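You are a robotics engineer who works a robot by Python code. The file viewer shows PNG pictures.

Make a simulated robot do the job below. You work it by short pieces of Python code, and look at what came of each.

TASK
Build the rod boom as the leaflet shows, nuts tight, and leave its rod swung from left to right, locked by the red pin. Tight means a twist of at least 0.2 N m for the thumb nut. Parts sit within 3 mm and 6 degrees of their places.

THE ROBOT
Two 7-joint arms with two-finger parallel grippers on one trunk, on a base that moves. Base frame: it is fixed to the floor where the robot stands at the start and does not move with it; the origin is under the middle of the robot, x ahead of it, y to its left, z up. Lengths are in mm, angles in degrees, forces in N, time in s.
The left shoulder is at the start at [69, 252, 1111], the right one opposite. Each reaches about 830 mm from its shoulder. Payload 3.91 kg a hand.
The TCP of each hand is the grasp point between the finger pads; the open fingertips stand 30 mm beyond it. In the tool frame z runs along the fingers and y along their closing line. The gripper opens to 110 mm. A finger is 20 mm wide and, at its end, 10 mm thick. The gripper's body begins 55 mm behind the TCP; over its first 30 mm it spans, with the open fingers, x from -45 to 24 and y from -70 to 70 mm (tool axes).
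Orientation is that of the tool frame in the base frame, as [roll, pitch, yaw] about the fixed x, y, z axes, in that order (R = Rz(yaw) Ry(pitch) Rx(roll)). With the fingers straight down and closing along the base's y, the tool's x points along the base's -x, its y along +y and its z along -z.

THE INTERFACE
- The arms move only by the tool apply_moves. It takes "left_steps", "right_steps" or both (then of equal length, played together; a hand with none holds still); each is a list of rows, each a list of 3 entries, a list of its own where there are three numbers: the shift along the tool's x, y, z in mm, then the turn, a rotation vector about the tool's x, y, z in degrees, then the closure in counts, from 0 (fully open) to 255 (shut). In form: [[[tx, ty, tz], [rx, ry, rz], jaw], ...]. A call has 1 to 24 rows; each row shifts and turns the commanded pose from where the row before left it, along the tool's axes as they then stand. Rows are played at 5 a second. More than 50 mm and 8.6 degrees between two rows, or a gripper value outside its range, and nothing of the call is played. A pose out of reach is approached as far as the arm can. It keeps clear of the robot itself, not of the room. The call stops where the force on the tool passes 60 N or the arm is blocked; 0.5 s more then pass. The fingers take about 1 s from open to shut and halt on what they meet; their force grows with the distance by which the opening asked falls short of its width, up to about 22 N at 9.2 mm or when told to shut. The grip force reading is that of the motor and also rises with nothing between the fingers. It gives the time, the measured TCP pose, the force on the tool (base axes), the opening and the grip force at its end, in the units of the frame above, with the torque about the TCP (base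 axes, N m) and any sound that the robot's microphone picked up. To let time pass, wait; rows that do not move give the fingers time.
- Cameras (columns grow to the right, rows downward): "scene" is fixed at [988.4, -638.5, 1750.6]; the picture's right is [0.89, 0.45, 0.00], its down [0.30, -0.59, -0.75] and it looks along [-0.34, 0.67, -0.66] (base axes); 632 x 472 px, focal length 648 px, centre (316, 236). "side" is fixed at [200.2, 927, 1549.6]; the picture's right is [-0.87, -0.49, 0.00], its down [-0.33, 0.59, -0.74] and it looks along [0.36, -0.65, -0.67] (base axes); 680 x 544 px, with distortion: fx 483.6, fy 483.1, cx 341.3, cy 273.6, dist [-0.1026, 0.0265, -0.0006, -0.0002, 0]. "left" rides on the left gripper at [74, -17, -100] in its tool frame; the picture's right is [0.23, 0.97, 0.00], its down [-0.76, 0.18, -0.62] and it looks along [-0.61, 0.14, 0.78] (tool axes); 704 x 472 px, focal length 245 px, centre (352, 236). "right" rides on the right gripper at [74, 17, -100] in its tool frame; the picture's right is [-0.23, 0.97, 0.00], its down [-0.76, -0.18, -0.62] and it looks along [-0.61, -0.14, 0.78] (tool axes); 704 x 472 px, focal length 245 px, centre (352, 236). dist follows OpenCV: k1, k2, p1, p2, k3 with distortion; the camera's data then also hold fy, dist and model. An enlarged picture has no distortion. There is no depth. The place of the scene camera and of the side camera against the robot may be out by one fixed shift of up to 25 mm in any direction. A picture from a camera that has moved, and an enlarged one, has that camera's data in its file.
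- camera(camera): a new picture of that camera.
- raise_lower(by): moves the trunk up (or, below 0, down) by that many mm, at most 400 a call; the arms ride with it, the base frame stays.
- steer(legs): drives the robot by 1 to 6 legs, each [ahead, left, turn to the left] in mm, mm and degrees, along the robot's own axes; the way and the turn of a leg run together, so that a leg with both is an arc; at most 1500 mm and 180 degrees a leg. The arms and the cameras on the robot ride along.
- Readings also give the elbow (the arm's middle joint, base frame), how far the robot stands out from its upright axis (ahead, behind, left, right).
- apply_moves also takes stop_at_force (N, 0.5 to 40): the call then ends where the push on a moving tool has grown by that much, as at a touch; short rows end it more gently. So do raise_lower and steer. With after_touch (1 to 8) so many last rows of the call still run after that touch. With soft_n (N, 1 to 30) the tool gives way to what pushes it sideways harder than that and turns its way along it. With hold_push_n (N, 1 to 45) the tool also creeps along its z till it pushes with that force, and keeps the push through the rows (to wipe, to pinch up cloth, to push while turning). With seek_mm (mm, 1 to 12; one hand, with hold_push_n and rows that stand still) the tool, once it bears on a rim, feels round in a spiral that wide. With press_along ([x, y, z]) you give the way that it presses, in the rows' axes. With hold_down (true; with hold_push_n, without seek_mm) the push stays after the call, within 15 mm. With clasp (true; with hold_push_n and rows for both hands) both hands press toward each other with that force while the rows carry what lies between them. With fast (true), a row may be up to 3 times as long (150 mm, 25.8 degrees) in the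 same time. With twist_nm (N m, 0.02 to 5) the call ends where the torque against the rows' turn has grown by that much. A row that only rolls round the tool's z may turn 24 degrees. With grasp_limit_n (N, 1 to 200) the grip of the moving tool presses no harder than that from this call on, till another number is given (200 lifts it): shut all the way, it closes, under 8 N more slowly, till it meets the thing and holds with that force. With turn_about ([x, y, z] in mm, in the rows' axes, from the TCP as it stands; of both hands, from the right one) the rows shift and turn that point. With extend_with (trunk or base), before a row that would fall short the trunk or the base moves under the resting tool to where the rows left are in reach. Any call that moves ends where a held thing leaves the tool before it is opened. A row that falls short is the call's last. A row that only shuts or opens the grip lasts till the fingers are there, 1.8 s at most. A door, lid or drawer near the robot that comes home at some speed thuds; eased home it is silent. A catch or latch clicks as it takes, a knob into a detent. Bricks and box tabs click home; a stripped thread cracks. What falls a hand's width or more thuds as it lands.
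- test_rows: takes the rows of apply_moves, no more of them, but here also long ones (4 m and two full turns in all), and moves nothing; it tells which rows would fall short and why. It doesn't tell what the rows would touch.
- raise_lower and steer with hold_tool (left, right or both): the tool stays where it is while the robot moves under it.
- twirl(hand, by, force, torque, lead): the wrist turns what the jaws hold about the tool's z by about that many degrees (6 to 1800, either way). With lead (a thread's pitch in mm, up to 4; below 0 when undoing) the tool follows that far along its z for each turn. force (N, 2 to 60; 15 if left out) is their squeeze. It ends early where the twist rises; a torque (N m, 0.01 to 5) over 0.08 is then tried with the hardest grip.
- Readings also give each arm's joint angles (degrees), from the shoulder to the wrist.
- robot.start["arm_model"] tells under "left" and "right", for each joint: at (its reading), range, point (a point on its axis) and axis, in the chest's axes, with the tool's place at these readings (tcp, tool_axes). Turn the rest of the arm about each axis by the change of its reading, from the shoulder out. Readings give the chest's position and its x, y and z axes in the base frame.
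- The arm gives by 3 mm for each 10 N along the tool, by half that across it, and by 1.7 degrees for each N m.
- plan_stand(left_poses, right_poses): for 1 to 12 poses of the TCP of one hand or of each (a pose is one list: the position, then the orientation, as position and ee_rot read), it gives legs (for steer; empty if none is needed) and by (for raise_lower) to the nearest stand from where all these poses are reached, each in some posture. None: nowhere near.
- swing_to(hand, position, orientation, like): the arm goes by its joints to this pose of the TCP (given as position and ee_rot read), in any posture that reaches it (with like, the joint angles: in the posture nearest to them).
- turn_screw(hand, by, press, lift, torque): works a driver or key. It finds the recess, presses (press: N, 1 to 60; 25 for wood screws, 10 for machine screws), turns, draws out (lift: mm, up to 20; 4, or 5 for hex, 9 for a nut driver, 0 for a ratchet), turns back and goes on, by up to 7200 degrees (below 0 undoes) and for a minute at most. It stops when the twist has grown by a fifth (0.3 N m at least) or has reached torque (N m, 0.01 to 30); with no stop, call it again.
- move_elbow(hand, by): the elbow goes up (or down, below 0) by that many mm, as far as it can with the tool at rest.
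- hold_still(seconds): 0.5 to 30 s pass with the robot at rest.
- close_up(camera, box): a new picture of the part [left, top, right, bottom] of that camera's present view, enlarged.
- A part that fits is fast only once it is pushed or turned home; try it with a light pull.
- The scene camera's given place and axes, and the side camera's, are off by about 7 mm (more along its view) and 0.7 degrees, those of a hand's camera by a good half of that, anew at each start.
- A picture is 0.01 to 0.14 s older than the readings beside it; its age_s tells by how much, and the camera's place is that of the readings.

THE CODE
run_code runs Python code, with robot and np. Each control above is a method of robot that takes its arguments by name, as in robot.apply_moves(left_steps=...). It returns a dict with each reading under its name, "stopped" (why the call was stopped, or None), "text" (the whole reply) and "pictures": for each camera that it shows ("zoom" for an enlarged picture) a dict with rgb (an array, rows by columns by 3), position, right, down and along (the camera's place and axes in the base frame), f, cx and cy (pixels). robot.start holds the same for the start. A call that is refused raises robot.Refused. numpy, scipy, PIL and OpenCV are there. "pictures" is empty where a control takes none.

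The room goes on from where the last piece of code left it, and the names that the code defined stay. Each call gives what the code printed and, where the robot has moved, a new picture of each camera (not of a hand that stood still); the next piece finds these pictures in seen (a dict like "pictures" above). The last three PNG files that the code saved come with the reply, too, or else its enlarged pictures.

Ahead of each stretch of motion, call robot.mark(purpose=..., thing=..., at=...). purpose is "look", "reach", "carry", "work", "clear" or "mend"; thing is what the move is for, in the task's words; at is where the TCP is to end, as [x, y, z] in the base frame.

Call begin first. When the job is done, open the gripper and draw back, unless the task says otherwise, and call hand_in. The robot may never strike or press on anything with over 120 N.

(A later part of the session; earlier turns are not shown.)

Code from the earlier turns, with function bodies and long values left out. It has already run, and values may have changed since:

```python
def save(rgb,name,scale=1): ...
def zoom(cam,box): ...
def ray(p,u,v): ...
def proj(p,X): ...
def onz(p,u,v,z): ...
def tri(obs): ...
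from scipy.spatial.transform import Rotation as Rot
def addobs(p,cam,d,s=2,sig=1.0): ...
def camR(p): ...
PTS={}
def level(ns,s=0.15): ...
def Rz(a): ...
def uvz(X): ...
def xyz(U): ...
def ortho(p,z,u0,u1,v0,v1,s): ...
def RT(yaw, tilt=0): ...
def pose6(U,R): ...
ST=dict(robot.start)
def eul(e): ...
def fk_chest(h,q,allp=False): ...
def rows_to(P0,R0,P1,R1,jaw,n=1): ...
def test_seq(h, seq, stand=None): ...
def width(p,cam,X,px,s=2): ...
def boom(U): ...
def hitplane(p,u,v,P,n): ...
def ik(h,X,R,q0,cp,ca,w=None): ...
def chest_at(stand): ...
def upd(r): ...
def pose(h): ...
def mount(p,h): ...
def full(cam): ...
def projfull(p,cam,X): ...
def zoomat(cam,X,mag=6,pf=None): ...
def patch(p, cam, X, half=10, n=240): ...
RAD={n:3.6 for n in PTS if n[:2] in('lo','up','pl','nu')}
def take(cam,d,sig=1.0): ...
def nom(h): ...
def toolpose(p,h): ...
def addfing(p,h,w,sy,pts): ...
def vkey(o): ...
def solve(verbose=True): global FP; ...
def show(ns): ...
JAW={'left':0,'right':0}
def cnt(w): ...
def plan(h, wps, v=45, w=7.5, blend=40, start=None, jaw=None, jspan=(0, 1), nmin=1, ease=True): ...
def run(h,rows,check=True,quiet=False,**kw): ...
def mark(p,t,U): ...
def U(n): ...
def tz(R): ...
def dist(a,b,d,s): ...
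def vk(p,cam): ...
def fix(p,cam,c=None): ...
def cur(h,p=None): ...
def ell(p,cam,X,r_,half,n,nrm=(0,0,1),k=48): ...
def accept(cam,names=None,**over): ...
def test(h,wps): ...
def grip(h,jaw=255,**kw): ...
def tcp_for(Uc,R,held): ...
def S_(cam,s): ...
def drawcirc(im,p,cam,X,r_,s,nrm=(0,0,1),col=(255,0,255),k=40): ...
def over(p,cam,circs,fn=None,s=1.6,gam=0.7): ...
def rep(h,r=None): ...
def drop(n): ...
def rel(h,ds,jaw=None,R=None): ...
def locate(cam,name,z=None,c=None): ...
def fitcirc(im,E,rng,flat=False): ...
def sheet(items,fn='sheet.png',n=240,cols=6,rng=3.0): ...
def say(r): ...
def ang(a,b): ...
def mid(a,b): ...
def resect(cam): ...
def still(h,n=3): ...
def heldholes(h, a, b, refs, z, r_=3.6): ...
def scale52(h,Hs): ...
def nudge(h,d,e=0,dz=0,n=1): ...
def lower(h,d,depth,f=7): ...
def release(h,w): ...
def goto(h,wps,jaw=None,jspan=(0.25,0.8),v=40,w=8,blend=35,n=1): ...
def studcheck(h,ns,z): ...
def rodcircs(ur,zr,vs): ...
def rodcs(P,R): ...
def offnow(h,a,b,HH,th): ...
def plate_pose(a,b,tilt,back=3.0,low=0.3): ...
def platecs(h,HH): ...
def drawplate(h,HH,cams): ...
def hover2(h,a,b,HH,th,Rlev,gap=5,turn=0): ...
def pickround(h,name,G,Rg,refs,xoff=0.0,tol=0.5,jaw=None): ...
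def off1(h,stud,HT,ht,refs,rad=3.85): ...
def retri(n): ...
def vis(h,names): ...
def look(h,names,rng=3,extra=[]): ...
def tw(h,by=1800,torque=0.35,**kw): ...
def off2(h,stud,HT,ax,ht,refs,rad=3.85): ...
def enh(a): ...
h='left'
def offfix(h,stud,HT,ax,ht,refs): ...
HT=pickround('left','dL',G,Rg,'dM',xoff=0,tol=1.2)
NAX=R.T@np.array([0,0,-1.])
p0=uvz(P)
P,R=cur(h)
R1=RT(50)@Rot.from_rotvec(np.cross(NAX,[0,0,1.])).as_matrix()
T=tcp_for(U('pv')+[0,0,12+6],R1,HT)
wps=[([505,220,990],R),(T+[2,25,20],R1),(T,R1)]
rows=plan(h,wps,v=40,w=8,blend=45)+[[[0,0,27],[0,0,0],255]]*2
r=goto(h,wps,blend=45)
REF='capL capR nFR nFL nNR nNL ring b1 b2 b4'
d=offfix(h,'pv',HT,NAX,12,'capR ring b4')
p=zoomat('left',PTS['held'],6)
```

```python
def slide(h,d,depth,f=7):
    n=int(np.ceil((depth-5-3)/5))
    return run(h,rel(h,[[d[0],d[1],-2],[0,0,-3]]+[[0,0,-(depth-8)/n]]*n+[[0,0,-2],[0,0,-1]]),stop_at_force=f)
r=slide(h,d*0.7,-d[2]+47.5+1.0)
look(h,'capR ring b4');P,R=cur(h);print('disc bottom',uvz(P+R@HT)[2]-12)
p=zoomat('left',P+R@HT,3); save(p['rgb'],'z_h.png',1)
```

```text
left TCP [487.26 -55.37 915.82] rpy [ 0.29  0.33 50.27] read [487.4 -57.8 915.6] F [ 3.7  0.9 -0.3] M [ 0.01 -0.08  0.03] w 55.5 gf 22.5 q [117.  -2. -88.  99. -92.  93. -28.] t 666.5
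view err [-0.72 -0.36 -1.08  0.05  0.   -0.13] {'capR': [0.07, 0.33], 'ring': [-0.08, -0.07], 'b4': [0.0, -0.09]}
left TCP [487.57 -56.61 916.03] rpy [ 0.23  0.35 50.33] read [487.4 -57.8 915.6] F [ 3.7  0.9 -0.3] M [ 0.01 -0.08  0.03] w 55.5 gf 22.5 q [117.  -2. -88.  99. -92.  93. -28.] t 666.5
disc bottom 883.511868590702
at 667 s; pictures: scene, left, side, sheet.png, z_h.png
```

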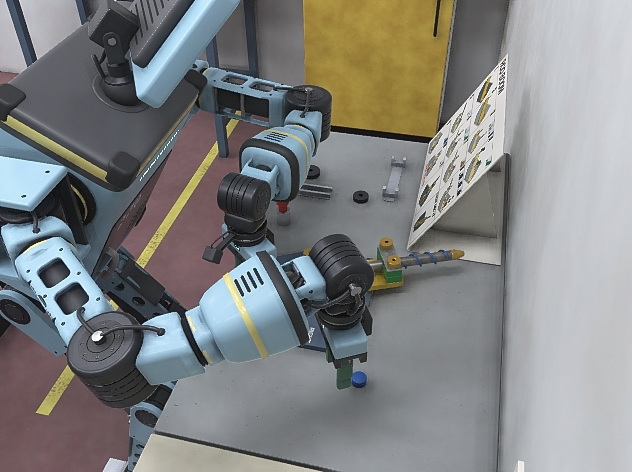

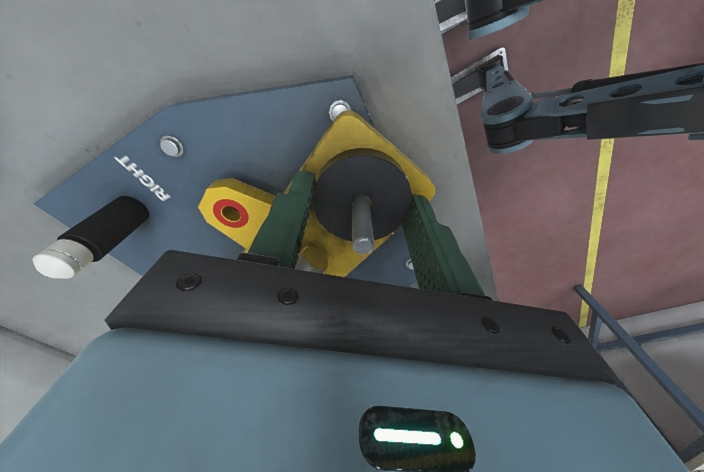

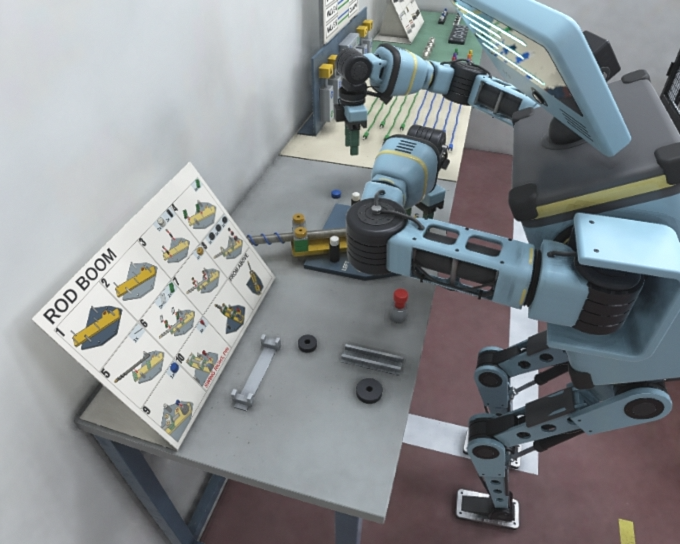

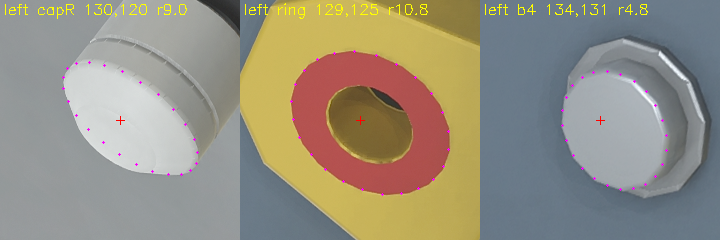

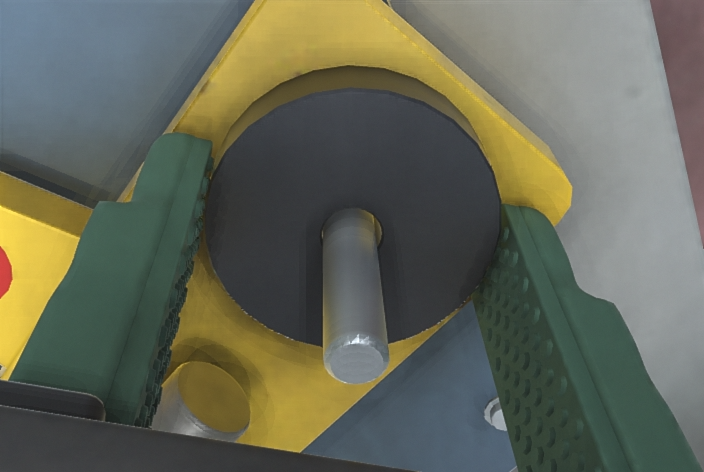

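```python
release(h,66)
P,R=cur(h);p0=uvz(P)
Rg=RT(55);G=tcp_for(U('dM'),Rg,np.array([0,0,20.5]));H=G+[0,0,32]
wps=[(p0+[0,0,68],R),([490,300,980],Rg),(H,Rg)]
print(test(h,wps+[(G,Rg)]))
mark('reach','medium black disc',G)
r=goto(h,wps,jaw=cnt(63),blend=22)
RAD['dM']=6.1;RAD['dS']=6.1
look(h,'dM dS',rng=4)
```

```text
every row is in reach
left TCP [491.56 380.67 914.74] rpy [-0.14  0.11 54.84] read [491.5 380.6 914.5] F [-0.2 -0.5  0.6] M [ 0.03 -0.01  0.01] w 63.7 gf 0.0 q [104.  77. -76. 132. -92.  92. -71.] t 670.6
view err [ 0.62  0.99 -0.55 -0.01  0.02 -0.11] {'dM': [0.02, -0.06], 'dS': [-0.01, 0.07]}
left TCP [491.36 381.35 915.31] rpy [-0.15  0.07 54.87] read [491.5 380.6 914.5] F [-0.2 -0.5  0.6] M [ 0.03 -0.01  0.01] w 63.7 gf 0.0 q [104.  77. -76. 132. -92.  92. -71.] t 670.6
at 671 s; pictures: scene, left, side, sheet.png
```

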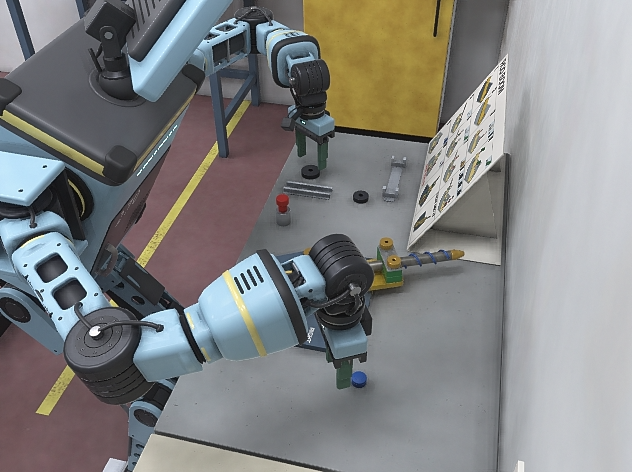

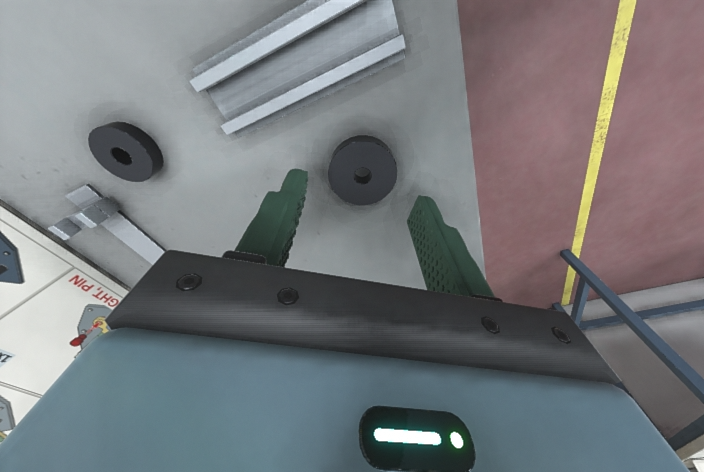

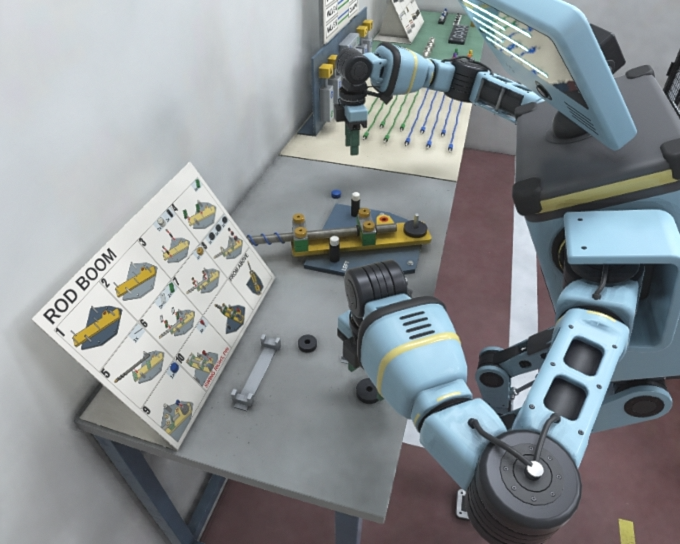

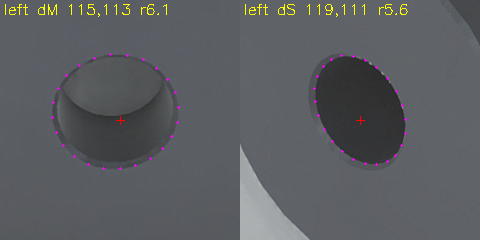

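```python
HT=pickround('left','dM',G,Rg,'dS',xoff=0,tol=1.5)
P,R=cur(h);NAX=R.T@np.array([0,0,-1.]);print(NAX.round(3))
assert 43<ST['left_grip_width']<47
def topost(h,HT,NAX,ht,via,yaw=50,gap=5.5):
    P,R=cur(h);p0=uvz(P)
    R1=RT(yaw)@Rot.from_rotvec(np.cross(NAX,[0,0,1.])).as_matrix()
    T=tcp_for(U('pv')+[0,0,ht+gap],R1,HT)
    dv=np.array(via,float)-T;dv[2]=0;dv/=np.linalg.norm(dv)
    wps=[(p0+[0,0,45],R),(via,R),(T+25*dv+[0,0,18],R1),(T,R1)]
    return goto(h,wps,blend=45)
mark('carry','medium black disc onto the post',[488.4,-56.6,928.6])
r=topost(h,HT,NAX,12,[492,260,988])
d=off2(h,'pv',HT,NAX,12,'capR ring b4 nNR nNL',rad=6.1)
```

```text
left TCP [486.99 377.19 883.21] rpy [-0.24 -0.03 54.9 ] read [487.4 377.1 882.3] F [ 0.2 -0.1 -0.6] M [0.   0.01 0.  ] w 63.7 gf 0.0 q [100.  77. -78. 132. -97.  88. -70.] t 672.4
view err [-0.36  1.05 -0.43 -0.01 -0.   -0.09] {'dM': [0.01, -0.05], 'dS': [-0.01, 0.06]}
left TCP [487.8  377.62 883.6 ] rpy [-0.24 -0.07 54.88] read [487.4 377.1 882.3] F [ 0.2 -0.1 -0.6] M [0.   0.01 0.  ] w 63.7 gf 0.0 q [100.  77. -78. 132. -97.  88. -70.] t 672.4
dM in tool [-1.69  0.11 21.75]
left TCP [489.   378.44 882.2 ] rpy [ 0.11 -0.28 54.96] read [488.  378.5 882.1] F [ 0.5 -0.1 -0.3] M [ 0.02 -0.04  0.  ] w 45.6 gf 21.8 q [100.  77. -78. 132. -98.  89. -70.] t 673.4
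view err [-0.21  0.73 -0.09 -0.01 -0.   -0.01] {'dS': [-0.0, 0.01]}
held top in tool [ 0.26 -0.13 20.21]
[ 0.005 -0.003  1.   ]
left TCP [489.67 -57.86 970.3 ] rpy [ 0.23 -0.04 50.39] read [488.7 -57.2 968.1] F [ 0.9 -0.1 -1. ] M [-0.01 -0.05  0.02] w 45.6 gf 21.6 q [120.  -3. -83.  97. -87.  97. -29.] t 676.8
view err [ 1.05 -0.39  0.03  0.07  0.04 -0.1 ] {'capR': [0.08, 0.29], 'ring': [-0.07, -0.05], 'b4': [0.01, -0.12]}
left TCP [488.38 -57.7  969.3 ] rpy [ 0.23  0.01 50.43] read [488.7 -57.2 968.1] F [ 0.9 -0.1 -1. ] M [-0.01 -0.05  0.02] w 45.6 gf 21.6 q [120.  -3. -83.  97. -87.  97. -29.] t 676.8
held [ 0.18 -0.27 20.21] axis [-0.004 -0.003 -1.   ] shift [-0.65  0.67 -5.52]
at 677 s; pictures: scene, left, side, sheet.png
```

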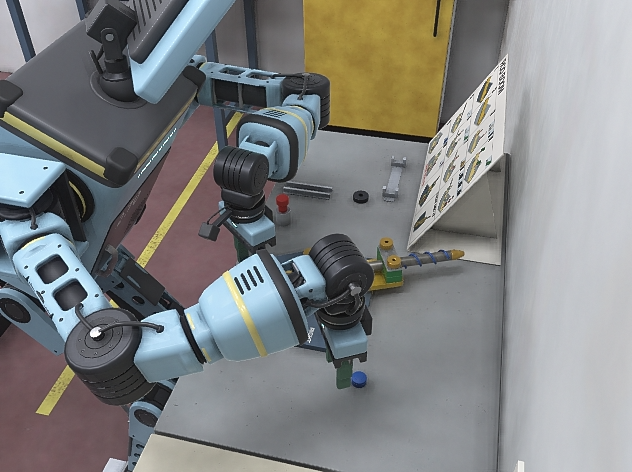

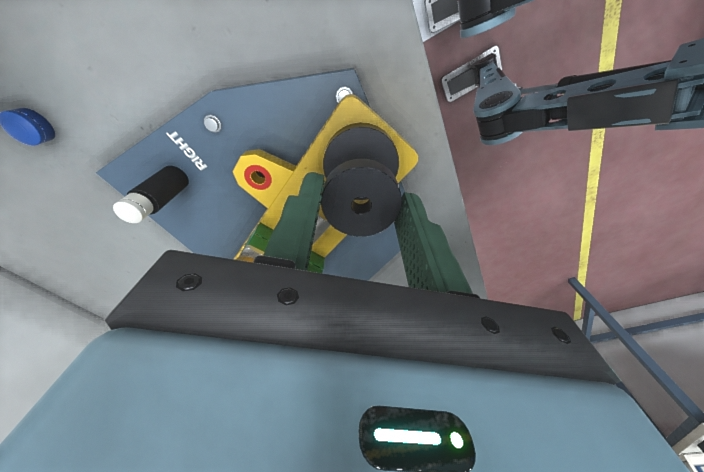

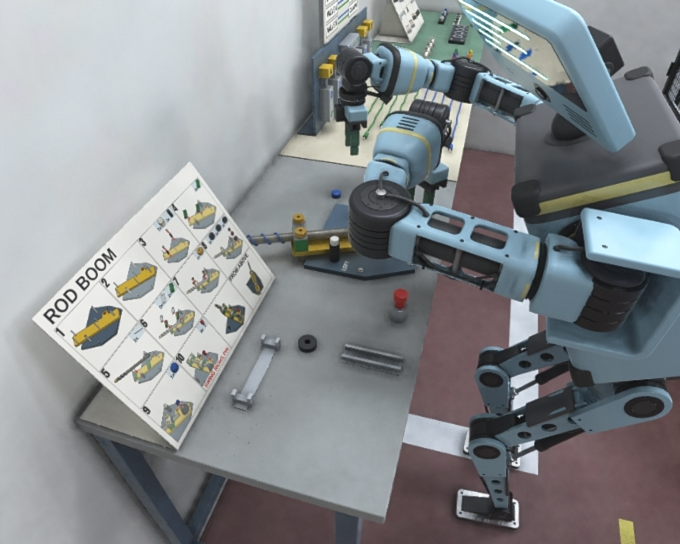

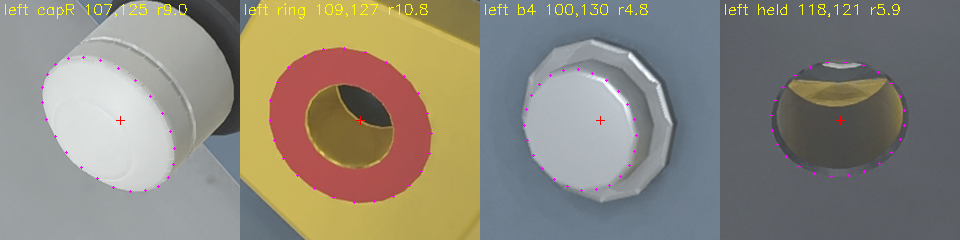

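```python
r=slide(h,np.array([-0.3,0.6]),-d[2]+35.5+0.8)
look(h,'capR ring b4');P,R=cur(h);print('disc bottom',uvz(P+R@HT)[2]-12)
p=zoomat('left',P+R@HT,3); save(p['rgb'],'z_h.png',1)
```

```text
left TCP [487.94 -55.76 929.17] rpy [ 0.25  0.07 50.31] read [487.  -57.2 927.8] F [-0.9 -0.1 -1. ] M [ 0.01 -0.01  0.  ] w 45.6 gf 21.8 q [117.  -2. -87.  98. -91.  94. -29.] t 679.2
view err [-0.27 -0.18 -0.9   0.06  0.01 -0.13] {'capR': [0.07, 0.32], 'ring': [-0.07, -0.06], 'b4': [-0.0, -0.1]}
left TCP [487.88 -56.64 929.22] rpy [ 0.21  0.1  50.36] read [487.  -57.2 927.8] F [-0.9 -0.1 -1. ] M [ 0.01 -0.01  0.  ] w 45.6 gf 21.8 q [117.  -2. -87.  98. -91.  94. -29.] t 679.2
disc bottom 897.0154857767169
at 679 s; pictures: scene, left, side, sheet.png, z_h.png
```

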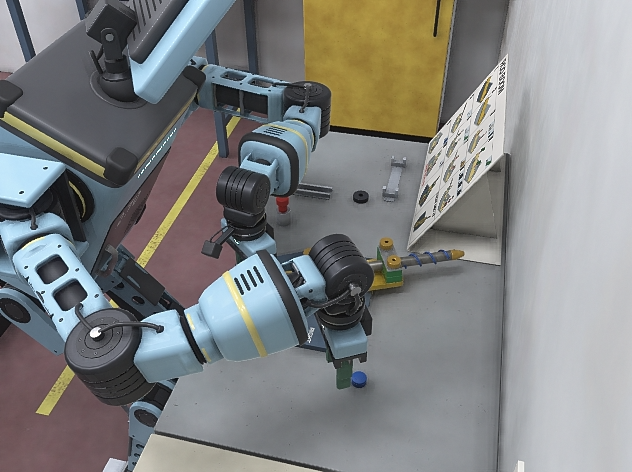

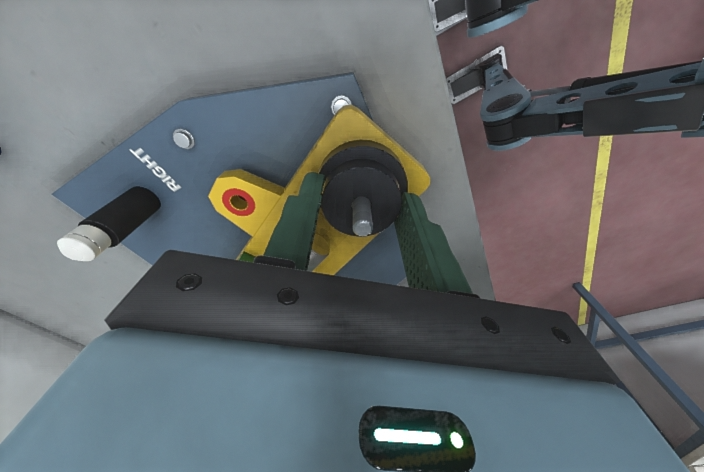

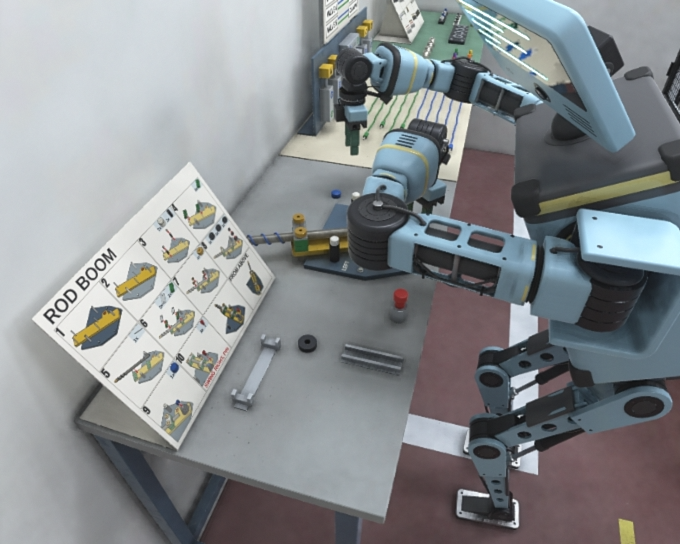

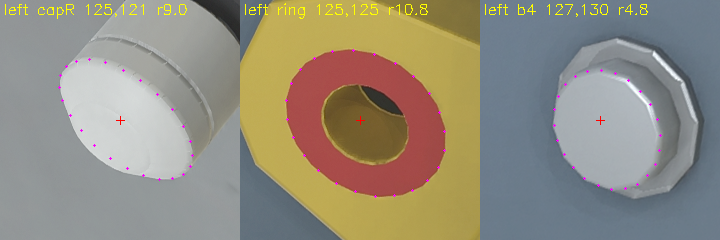

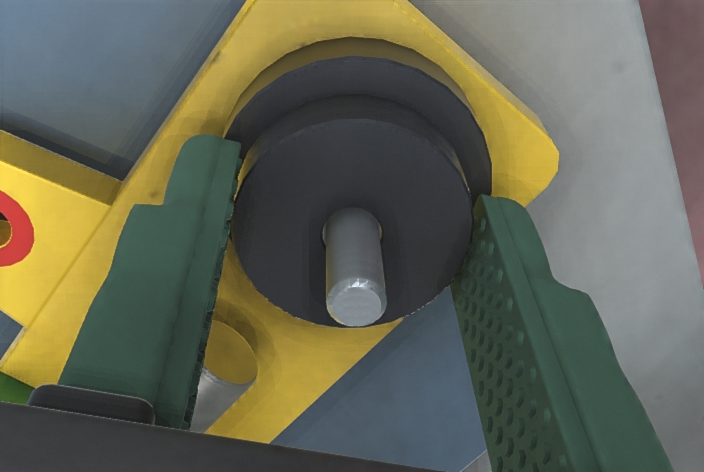

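```python
run(h,rel(h,[[0,0,-1.2]])+[[[0,0,0],[0,0,0],cnt(56)]],quiet=True)
P,R=cur(h);p0=uvz(P)
Rg=RT(55);G=tcp_for(U('dS'),Rg,np.array([0,0,20.5]));H=G+[0,0,32]
wps=[(p0+[0,0,58],R),([595,230,982],Rg),(H,Rg)]
print(test(h,wps+[(G,Rg)]))
mark('reach','small black disc',G)
r=goto(h,wps,jaw=cnt(52),blend=22)
look(h,'dS',rng=4)
```

```text
every row is in reach
left TCP [626.54 308.69 918.15] rpy [-0.17 -0.18 54.69] read [626.7 308.6 918.5] F [ 0.7  0.3 -0.6] M [-0.02  0.   -0.01] w 53.0 gf 0.1 q [111.  51. -80. 105. -94.  95. -72.] t 683.1
view err [ 0.74  0.47  0.09 -0.01  0.01  0.  ] {'dS': [0.01, 0.0]}
left TCP [626.12 309.27 917.93] rpy [-0.13 -0.19 54.63] read [626.7 308.6 918.5] F [ 0.7  0.3 -0.6] M [-0.02  0.   -0.01] w 53.0 gf 0.1 q [111.  51. -80. 105. -94.  95. -72.] t 683.1
at 683 s; pictures: scene, left, side, sheet.png
```

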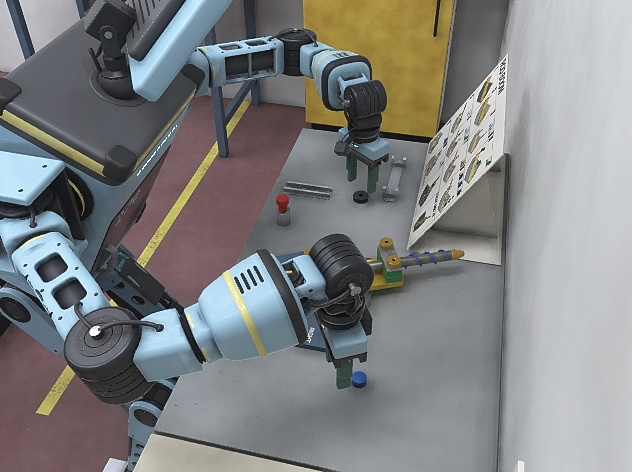

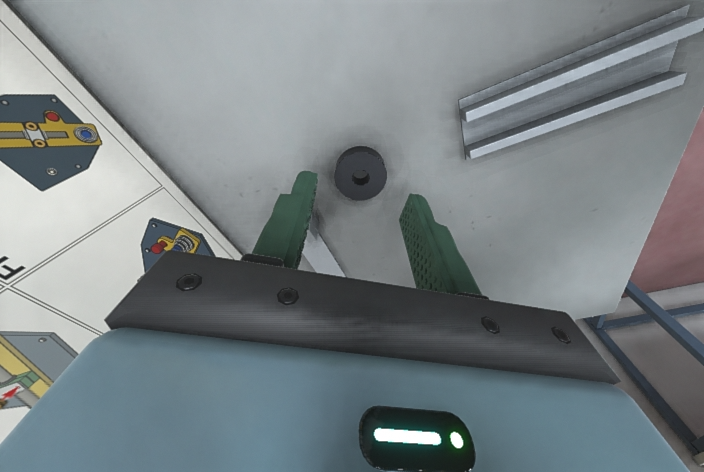

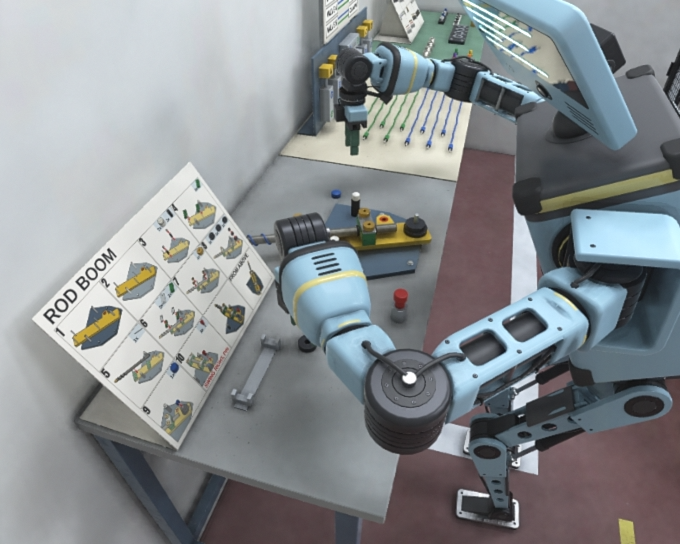

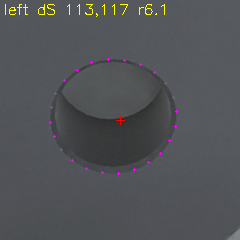

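```python
HT=pickround('left','dS',G,Rg,'',xoff=0,tol=1.5)
P,R=cur(h);NAX=R.T@np.array([0,0,-1.]);print(NAX.round(3))
assert 33<ST['left_grip_width']<38
mark('carry','small black disc onto the post',[488.4,-56.6,940.6])
r=topost(h,HT,NAX,12,[580,190,990])
d=off2(h,'pv',HT,NAX,12,'capR ring b4 nNR nNL',rad=6.1)
```

```text
left TCP [626.52 307.42 881.66] rpy [-0.01 -0.09 55.14] read [626.1 308.4 882.4] F [ 0.3 -0.5  0.8] M [ 0.    0.01 -0.01] w 53.0 gf 0.0 q [109.  51. -84. 104. -96.  90. -72.] t 685.2
view err [ 0.42  0.81  0.07 -0.01  0.    0.  ] {'dS': [0.0, 0.01]}
left TCP [626.52 308.11 881.8 ] rpy [ 0.02 -0.11 55.09] read [626.1 308.4 882.4] F [ 0.3 -0.5  0.8] M [ 0.    0.01 -0.01] w 53.0 gf 0.0 q [109.  51. -84. 104. -96.  90. -72.] t 685.2
dS in tool [-0.38  1.22 19.96]
left TCP [626.41 307.48 881.56] rpy [-0.01 -0.08 55.13] read [626.1 308.3 882.3] F [ 0.5  0.5 -0.2] M [-0.   -0.01  0.  ] w 34.4 gf 21.9 q [109.  51. -84. 104. -96.  90. -72.] t 685.7
  STOP None {'left_mean force': [0.01, 0.23, 0.49]}
held top in tool [-0.48 -0.05 19.71]
[0.001 0.    1.   ]
left TCP [487.79 -58.34 968.06] rpy [ 0.32  0.07 49.96] read [488.5 -58.3 967.6] F [ 0.7 -0.6 -0.1] M [0.01 0.05 0.03] w 34.4 gf 22.2 q [120.  -3. -83.  97. -88.  97. -29.] t 688.7
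view err [ 0.03  1.37  0.64  0.03  0.03 -0.1 ] {'capR': [0.08, 0.2], 'ring': [-0.1, -0.02], 'b4': [0.01, -0.11]}
left TCP [488.59 -57.24 968.14] rpy [ 0.29  0.08 50.02] read [488.5 -58.3 967.6] F [ 0.7 -0.6 -0.1] M [0.01 0.05 0.03] w 34.4 gf 22.2 q [120.  -3. -83.  97. -88.  97. -29.] t 688.7
held [-0.13 -0.13 19.71] axis [-0.006  0.001 -1.   ] shift [-0.91 -0.17 -4.86]
at 689 s; pictures: scene, left, side, sheet.png
```

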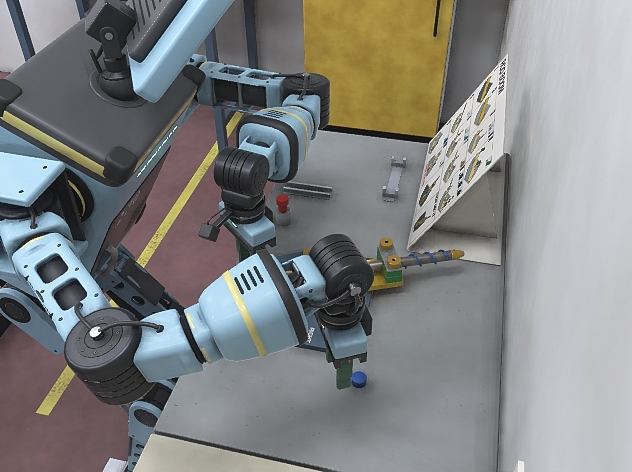

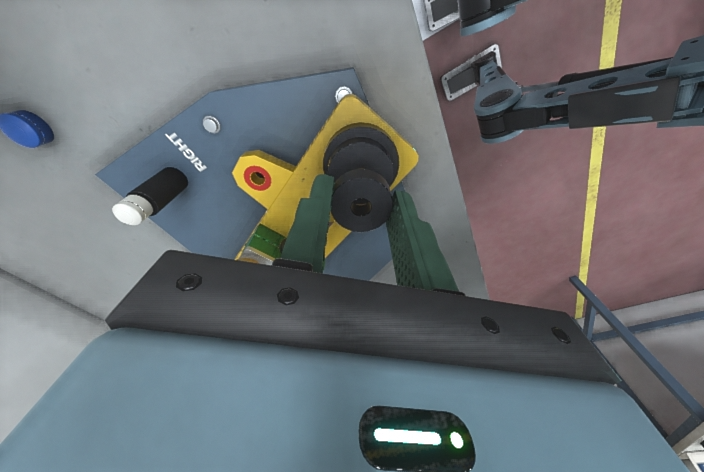

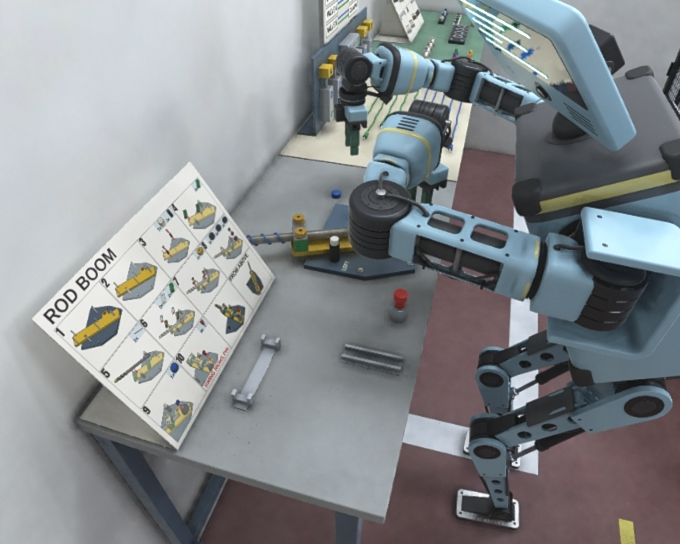

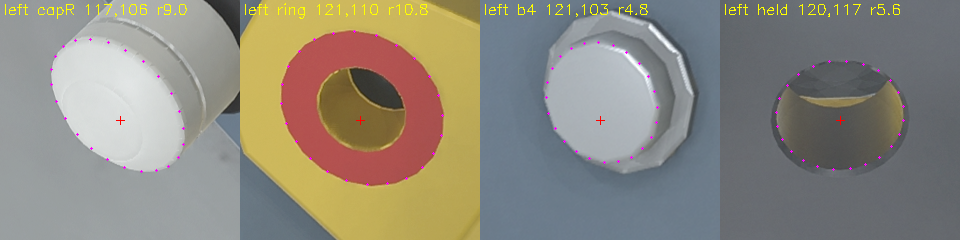

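```python
r=slide(h,np.array([-0.8,-0.2]),-d[2]+23.5+1.3)
look(h,'capR ring b4');P,R=cur(h);print('disc bottom',uvz(P+R@HT)[2]-12)
p=zoomat('left',P+R@HT,3); save(p['rgb'],'z_h.png',1)
```

```text
left TCP [487.56 -57.19 939.44] rpy [ 0.24  0.05 50.04] read [486.  -57.6 938.9] F [ 0.8 -0.5  1.6] M [-0.02 -0.07  0.01] w 34.4 gf 22.1 q [118.  -3. -86.  98. -90.  95. -29.] t 690.6
view err [ 0.88  0.31 -0.59  0.03  0.02 -0.07] {'capR': [0.05, 0.23], 'ring': [-0.09, -0.03], 'b4': [0.04, -0.12]}
left TCP [486.88 -57.29 939.86] rpy [ 0.24  0.05 50.06] read [486.  -57.6 938.9] F [ 0.8 -0.5  1.6] M [-0.02 -0.07  0.01] w 34.4 gf 22.1 q [118.  -3. -86.  98. -90.  95. -29.] t 690.6
disc bottom 908.1456097351521
at 691 s; pictures: scene, left, side, sheet.png, z_h.png
```

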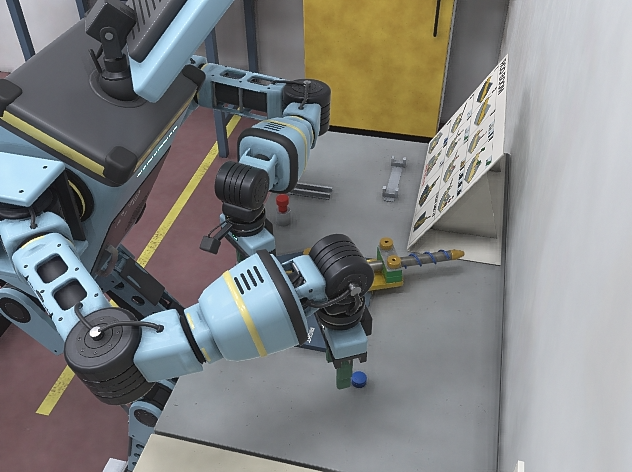

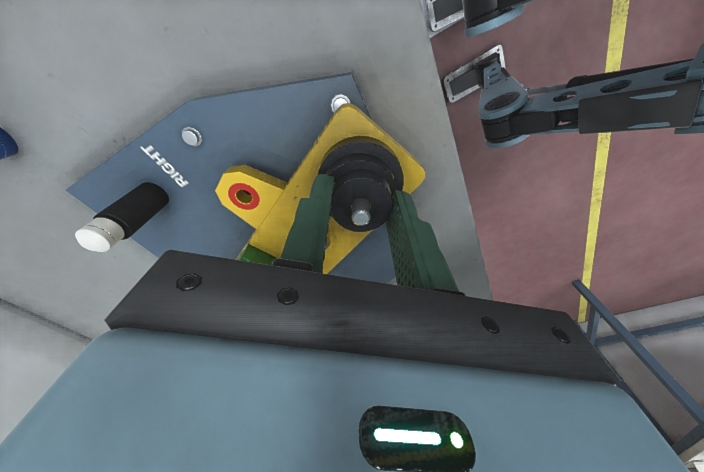

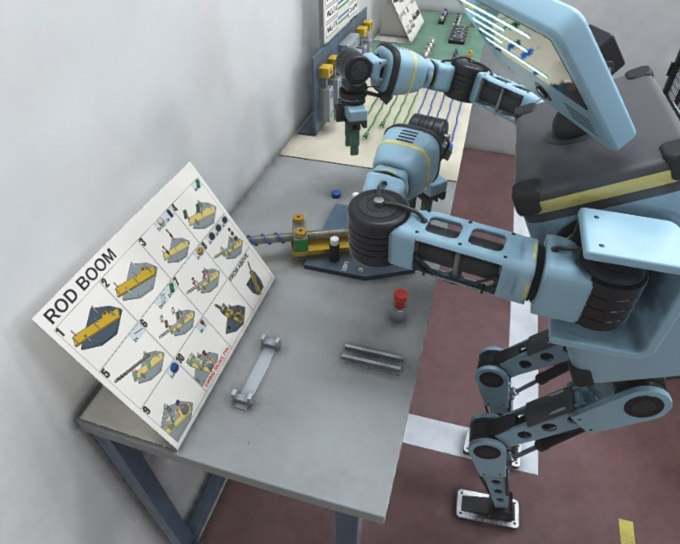

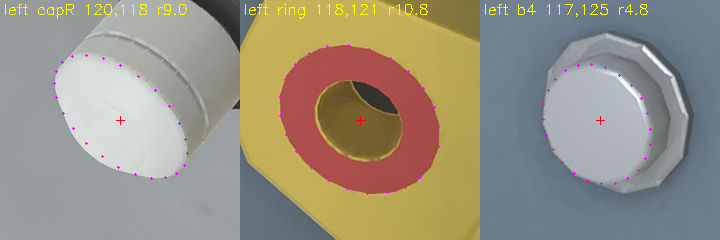

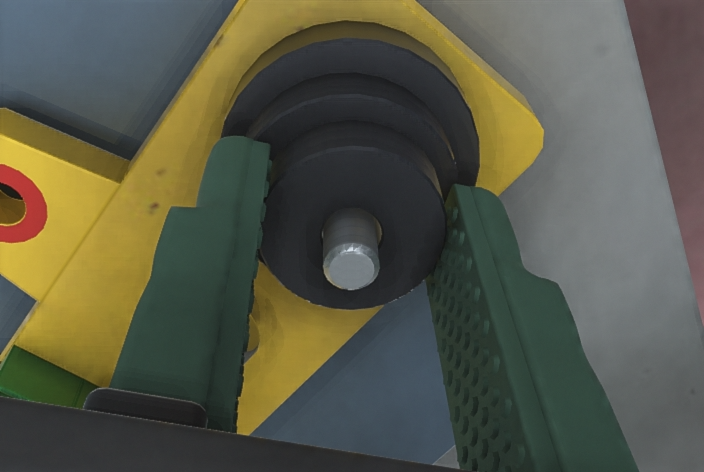

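```python
def goto2(wl,wr,jl=None,jr=None,blend=22):
    a=plan('left',wl,v=40,w=8,blend=blend,jaw=jl,jspan=(0.3,0.8));b=plan('right',wr,v=40,w=8,blend=blend,jaw=jr,jspan=(0.3,0.8))
    n=max(len(a),len(b))
    a=plan('left',wl,v=40,w=8,blend=blend,jaw=jl,jspan=(0.3,0.8),nmin=n);b=plan('right',wr,v=40,w=8,blend=blend,jaw=jr,jspan=(0.3,0.8),nmin=n)
    assert len(a)==len(b)
    a+=[[[0,0,0],[0,0,0],a[-1][2]]];b+=[[[0,0,0],[0,0,0],b[-1][2]]]
    t=robot.test_rows(left_steps=a,right_steps=b)['text']
    if 'fall short' in t: raise RuntimeError(t)
    r=upd(robot.apply_moves(left_steps=a,right_steps=b));JAW['left']=a[-1][2];JAW['right']=b[-1][2]
    rep('left',r);rep('right');return r
release('left',46)
P,R=cur('left');p0=uvz(P)
RgB=RT(35);GB=tcp_for(U('blue'),RgB,np.array([0,0,20.0]));print(GB,RAD['blue'],RAD.get('pin'))
mark('reach','blue cap',GB)
r=goto2([(p0+[0,0,48],R),([475.3,189.6,980],RT(50))],[([716,-205,955],RT(34)),(GB+[0,0,38],RgB)],jl=cnt(46),jr=cnt(42))
look('right','blue capR b4',rng=4)
p=zoomat('scene',PTS['pin']-np.array([0,0,30]),8); save(p['rgb'],'z_scene.png',1)
p=zoomat('left',PTS['pin']-np.array([0,0,20]),4); save(p['rgb'],'z_h.png',1)
```

```text
[ 719.58673048 -194.36907013  883.45917857] 12.9 None
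left TCP [474.84 187.78 979.05] rpy [-0.19  0.21 49.92] read [475.7 187.1 980.1] F [0.4 0.5 0.4] M [ 0.02 -0.    0.02] w 46.4 gf 0.0 q [118.  41. -76. 132. -82. 100. -38.] t 693.4
right TCP [ 720.27 -193.63  921.75] rpy [ 0.07  0.12 34.81] read [ 719.7 -193.6  923.5] F [-0.5  0.2 -0.7] M [-0.   -0.02  0.  ] w 41.4 gf 0.1 q [113.  35. -79.  78.  83. -96.   7.] t 693.4
view err [1.16 0.02 0.38 0.01 0.   0.02] {'blue': [0.01, -0.03], 'capR': [-0.0, 0.03]}
right TCP [ 720.02 -192.96  921.93] rpy [ 0.05  0.14 34.75] read [ 719.7 -193.6  923.5] F [-0.5  0.2 -0.7] M [-0.   -0.02  0.  ] w 41.4 gf 0.1 q [113.  35. -79.  78.  83. -96.   7.] t 693.4
at 693 s; pictures: scene, right, left, side, sheet.png, z_scene.png, z_h.png
```

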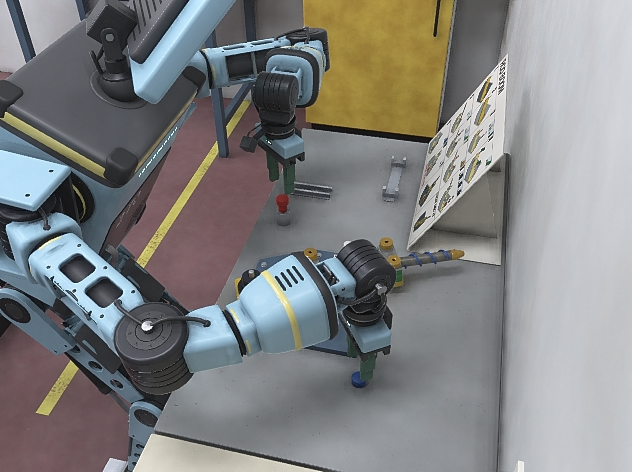

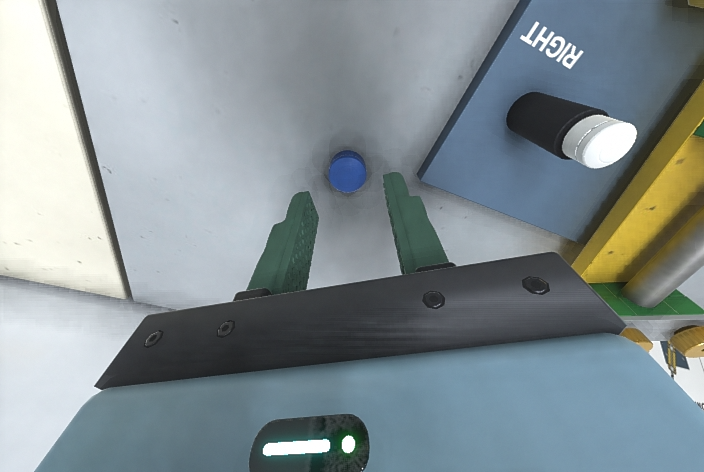

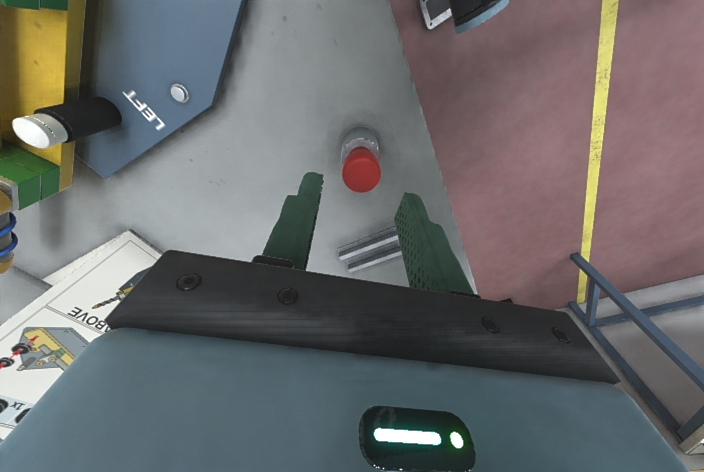

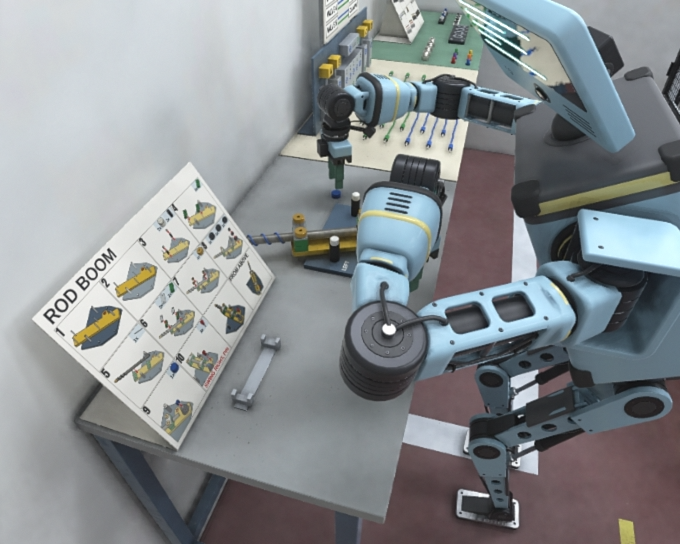

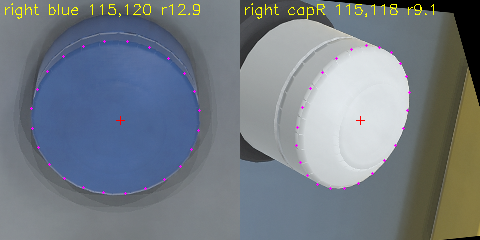

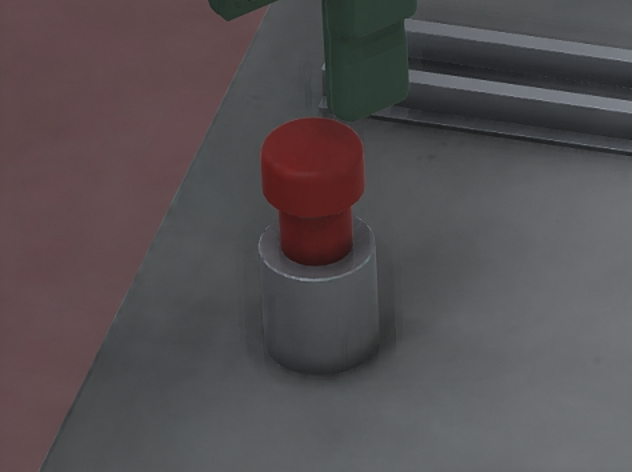

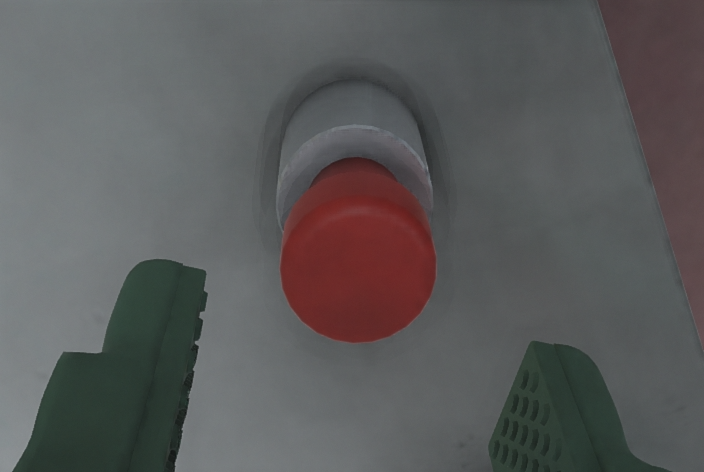

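```python
h='right'
HT=pickround(h,'blue',GB,RgB,'capR',xoff=0,tol=1.0)
P,R=cur(h);NAX=R.T@np.array([0,0,-1.]);print(NAX.round(3))
assert 22<ST['right_grip_width']<28
mark('carry','blue cap onto the post',[488,-57,954])
r=topost(h,HT,NAX,13.5,[660,-165,990],yaw=50,gap=5)
d=off2(h,'pv',HT,NAX,13.5,'capR ring b4 nNR nNL b1 b2',rad=12.9)
p=zoomat('right',PTS['held'],3); save(p['rgb'],'z_h.png',1)
p=zoomat('side',PTS['held'],6); save(p['rgb'],'z_side.png',1)
```

```text
right TCP [ 720.32 -196.35  882.06] rpy [ 0.03  0.12 35.23] read [ 719.1 -196.9  883.6] F [-0.3 -1.   0.1] M [0.01 0.04 0.  ] w 41.4 gf 0.0 q [109.  35. -80.  78.  81. -93.   6.] t 695.4
view err [ 1.31  0.61  0.07 -0.01  0.01  0.  ] {'blue': [0.01, 0.01]}
right TCP [ 720.32 -195.46  882.88] rpy [ 0.    0.12 35.2 ] read [ 719.1 -196.9  883.6] F [-0.3 -1.   0.1] M [0.01 0.04 0.  ] w 41.4 gf 0.0 q [109.  35. -80.  78.  81. -93.   6.] t 695.4
blue in tool [-0.06  1.3  19.42]
right TCP [ 720.3  -196.18  882.13] rpy [ 0.    0.13 35.18] read [ 719.1 -197.   883.5] F [-0.5 -0.6  0.5] M [0.03 0.   0.  ] w 25.0 gf 22.1 q [109.  35. -80.  78.  81. -93.   6.] t 695.9
  STOP None {'right_mean force': [0.02, 0.08, -0.01]}
held top in tool [-0.22  0.05 18.67]
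[-0.002 -0.     1.   ]
right TCP [489.18 -56.27 967.6 ] rpy [ 0.01 -0.08 49.92] read [485.6 -59.1 967.7] F [-0.1 -0.1  0.1] M [0.01 0.02 0.03] w 24.8 gf 21.9 q [118.  32. -80. 127.  95. -98.  44.] t 698.7
view err [ 0.48 -1.52 -0.1   0.05 -0.01 -0.05] {'capR': [0.11, 0.21], 'ring': [-0.03, -0.04], 'b4': [-0.02, -0.18], 'b1': [-0.03, 0.02]}
right TCP [488.05 -57.4  966.97] rpy [-0.03 -0.03 49.97] read [485.6 -59.1 967.7] F [-0.1 -0.1  0.1] M [0.01 0.02 0.03] w 24.8 gf 21.9 q [118.  32. -80. 127.  95. -98.  44.] t 698.7
held [-0.25  0.13 18.67] axis [ 0.002  0.002 -1.   ] shift [-0.45 -0.23 -3.23]
at 699 s; pictures: scene, right, side, sheet.png, z_h.png, z_side.png
```

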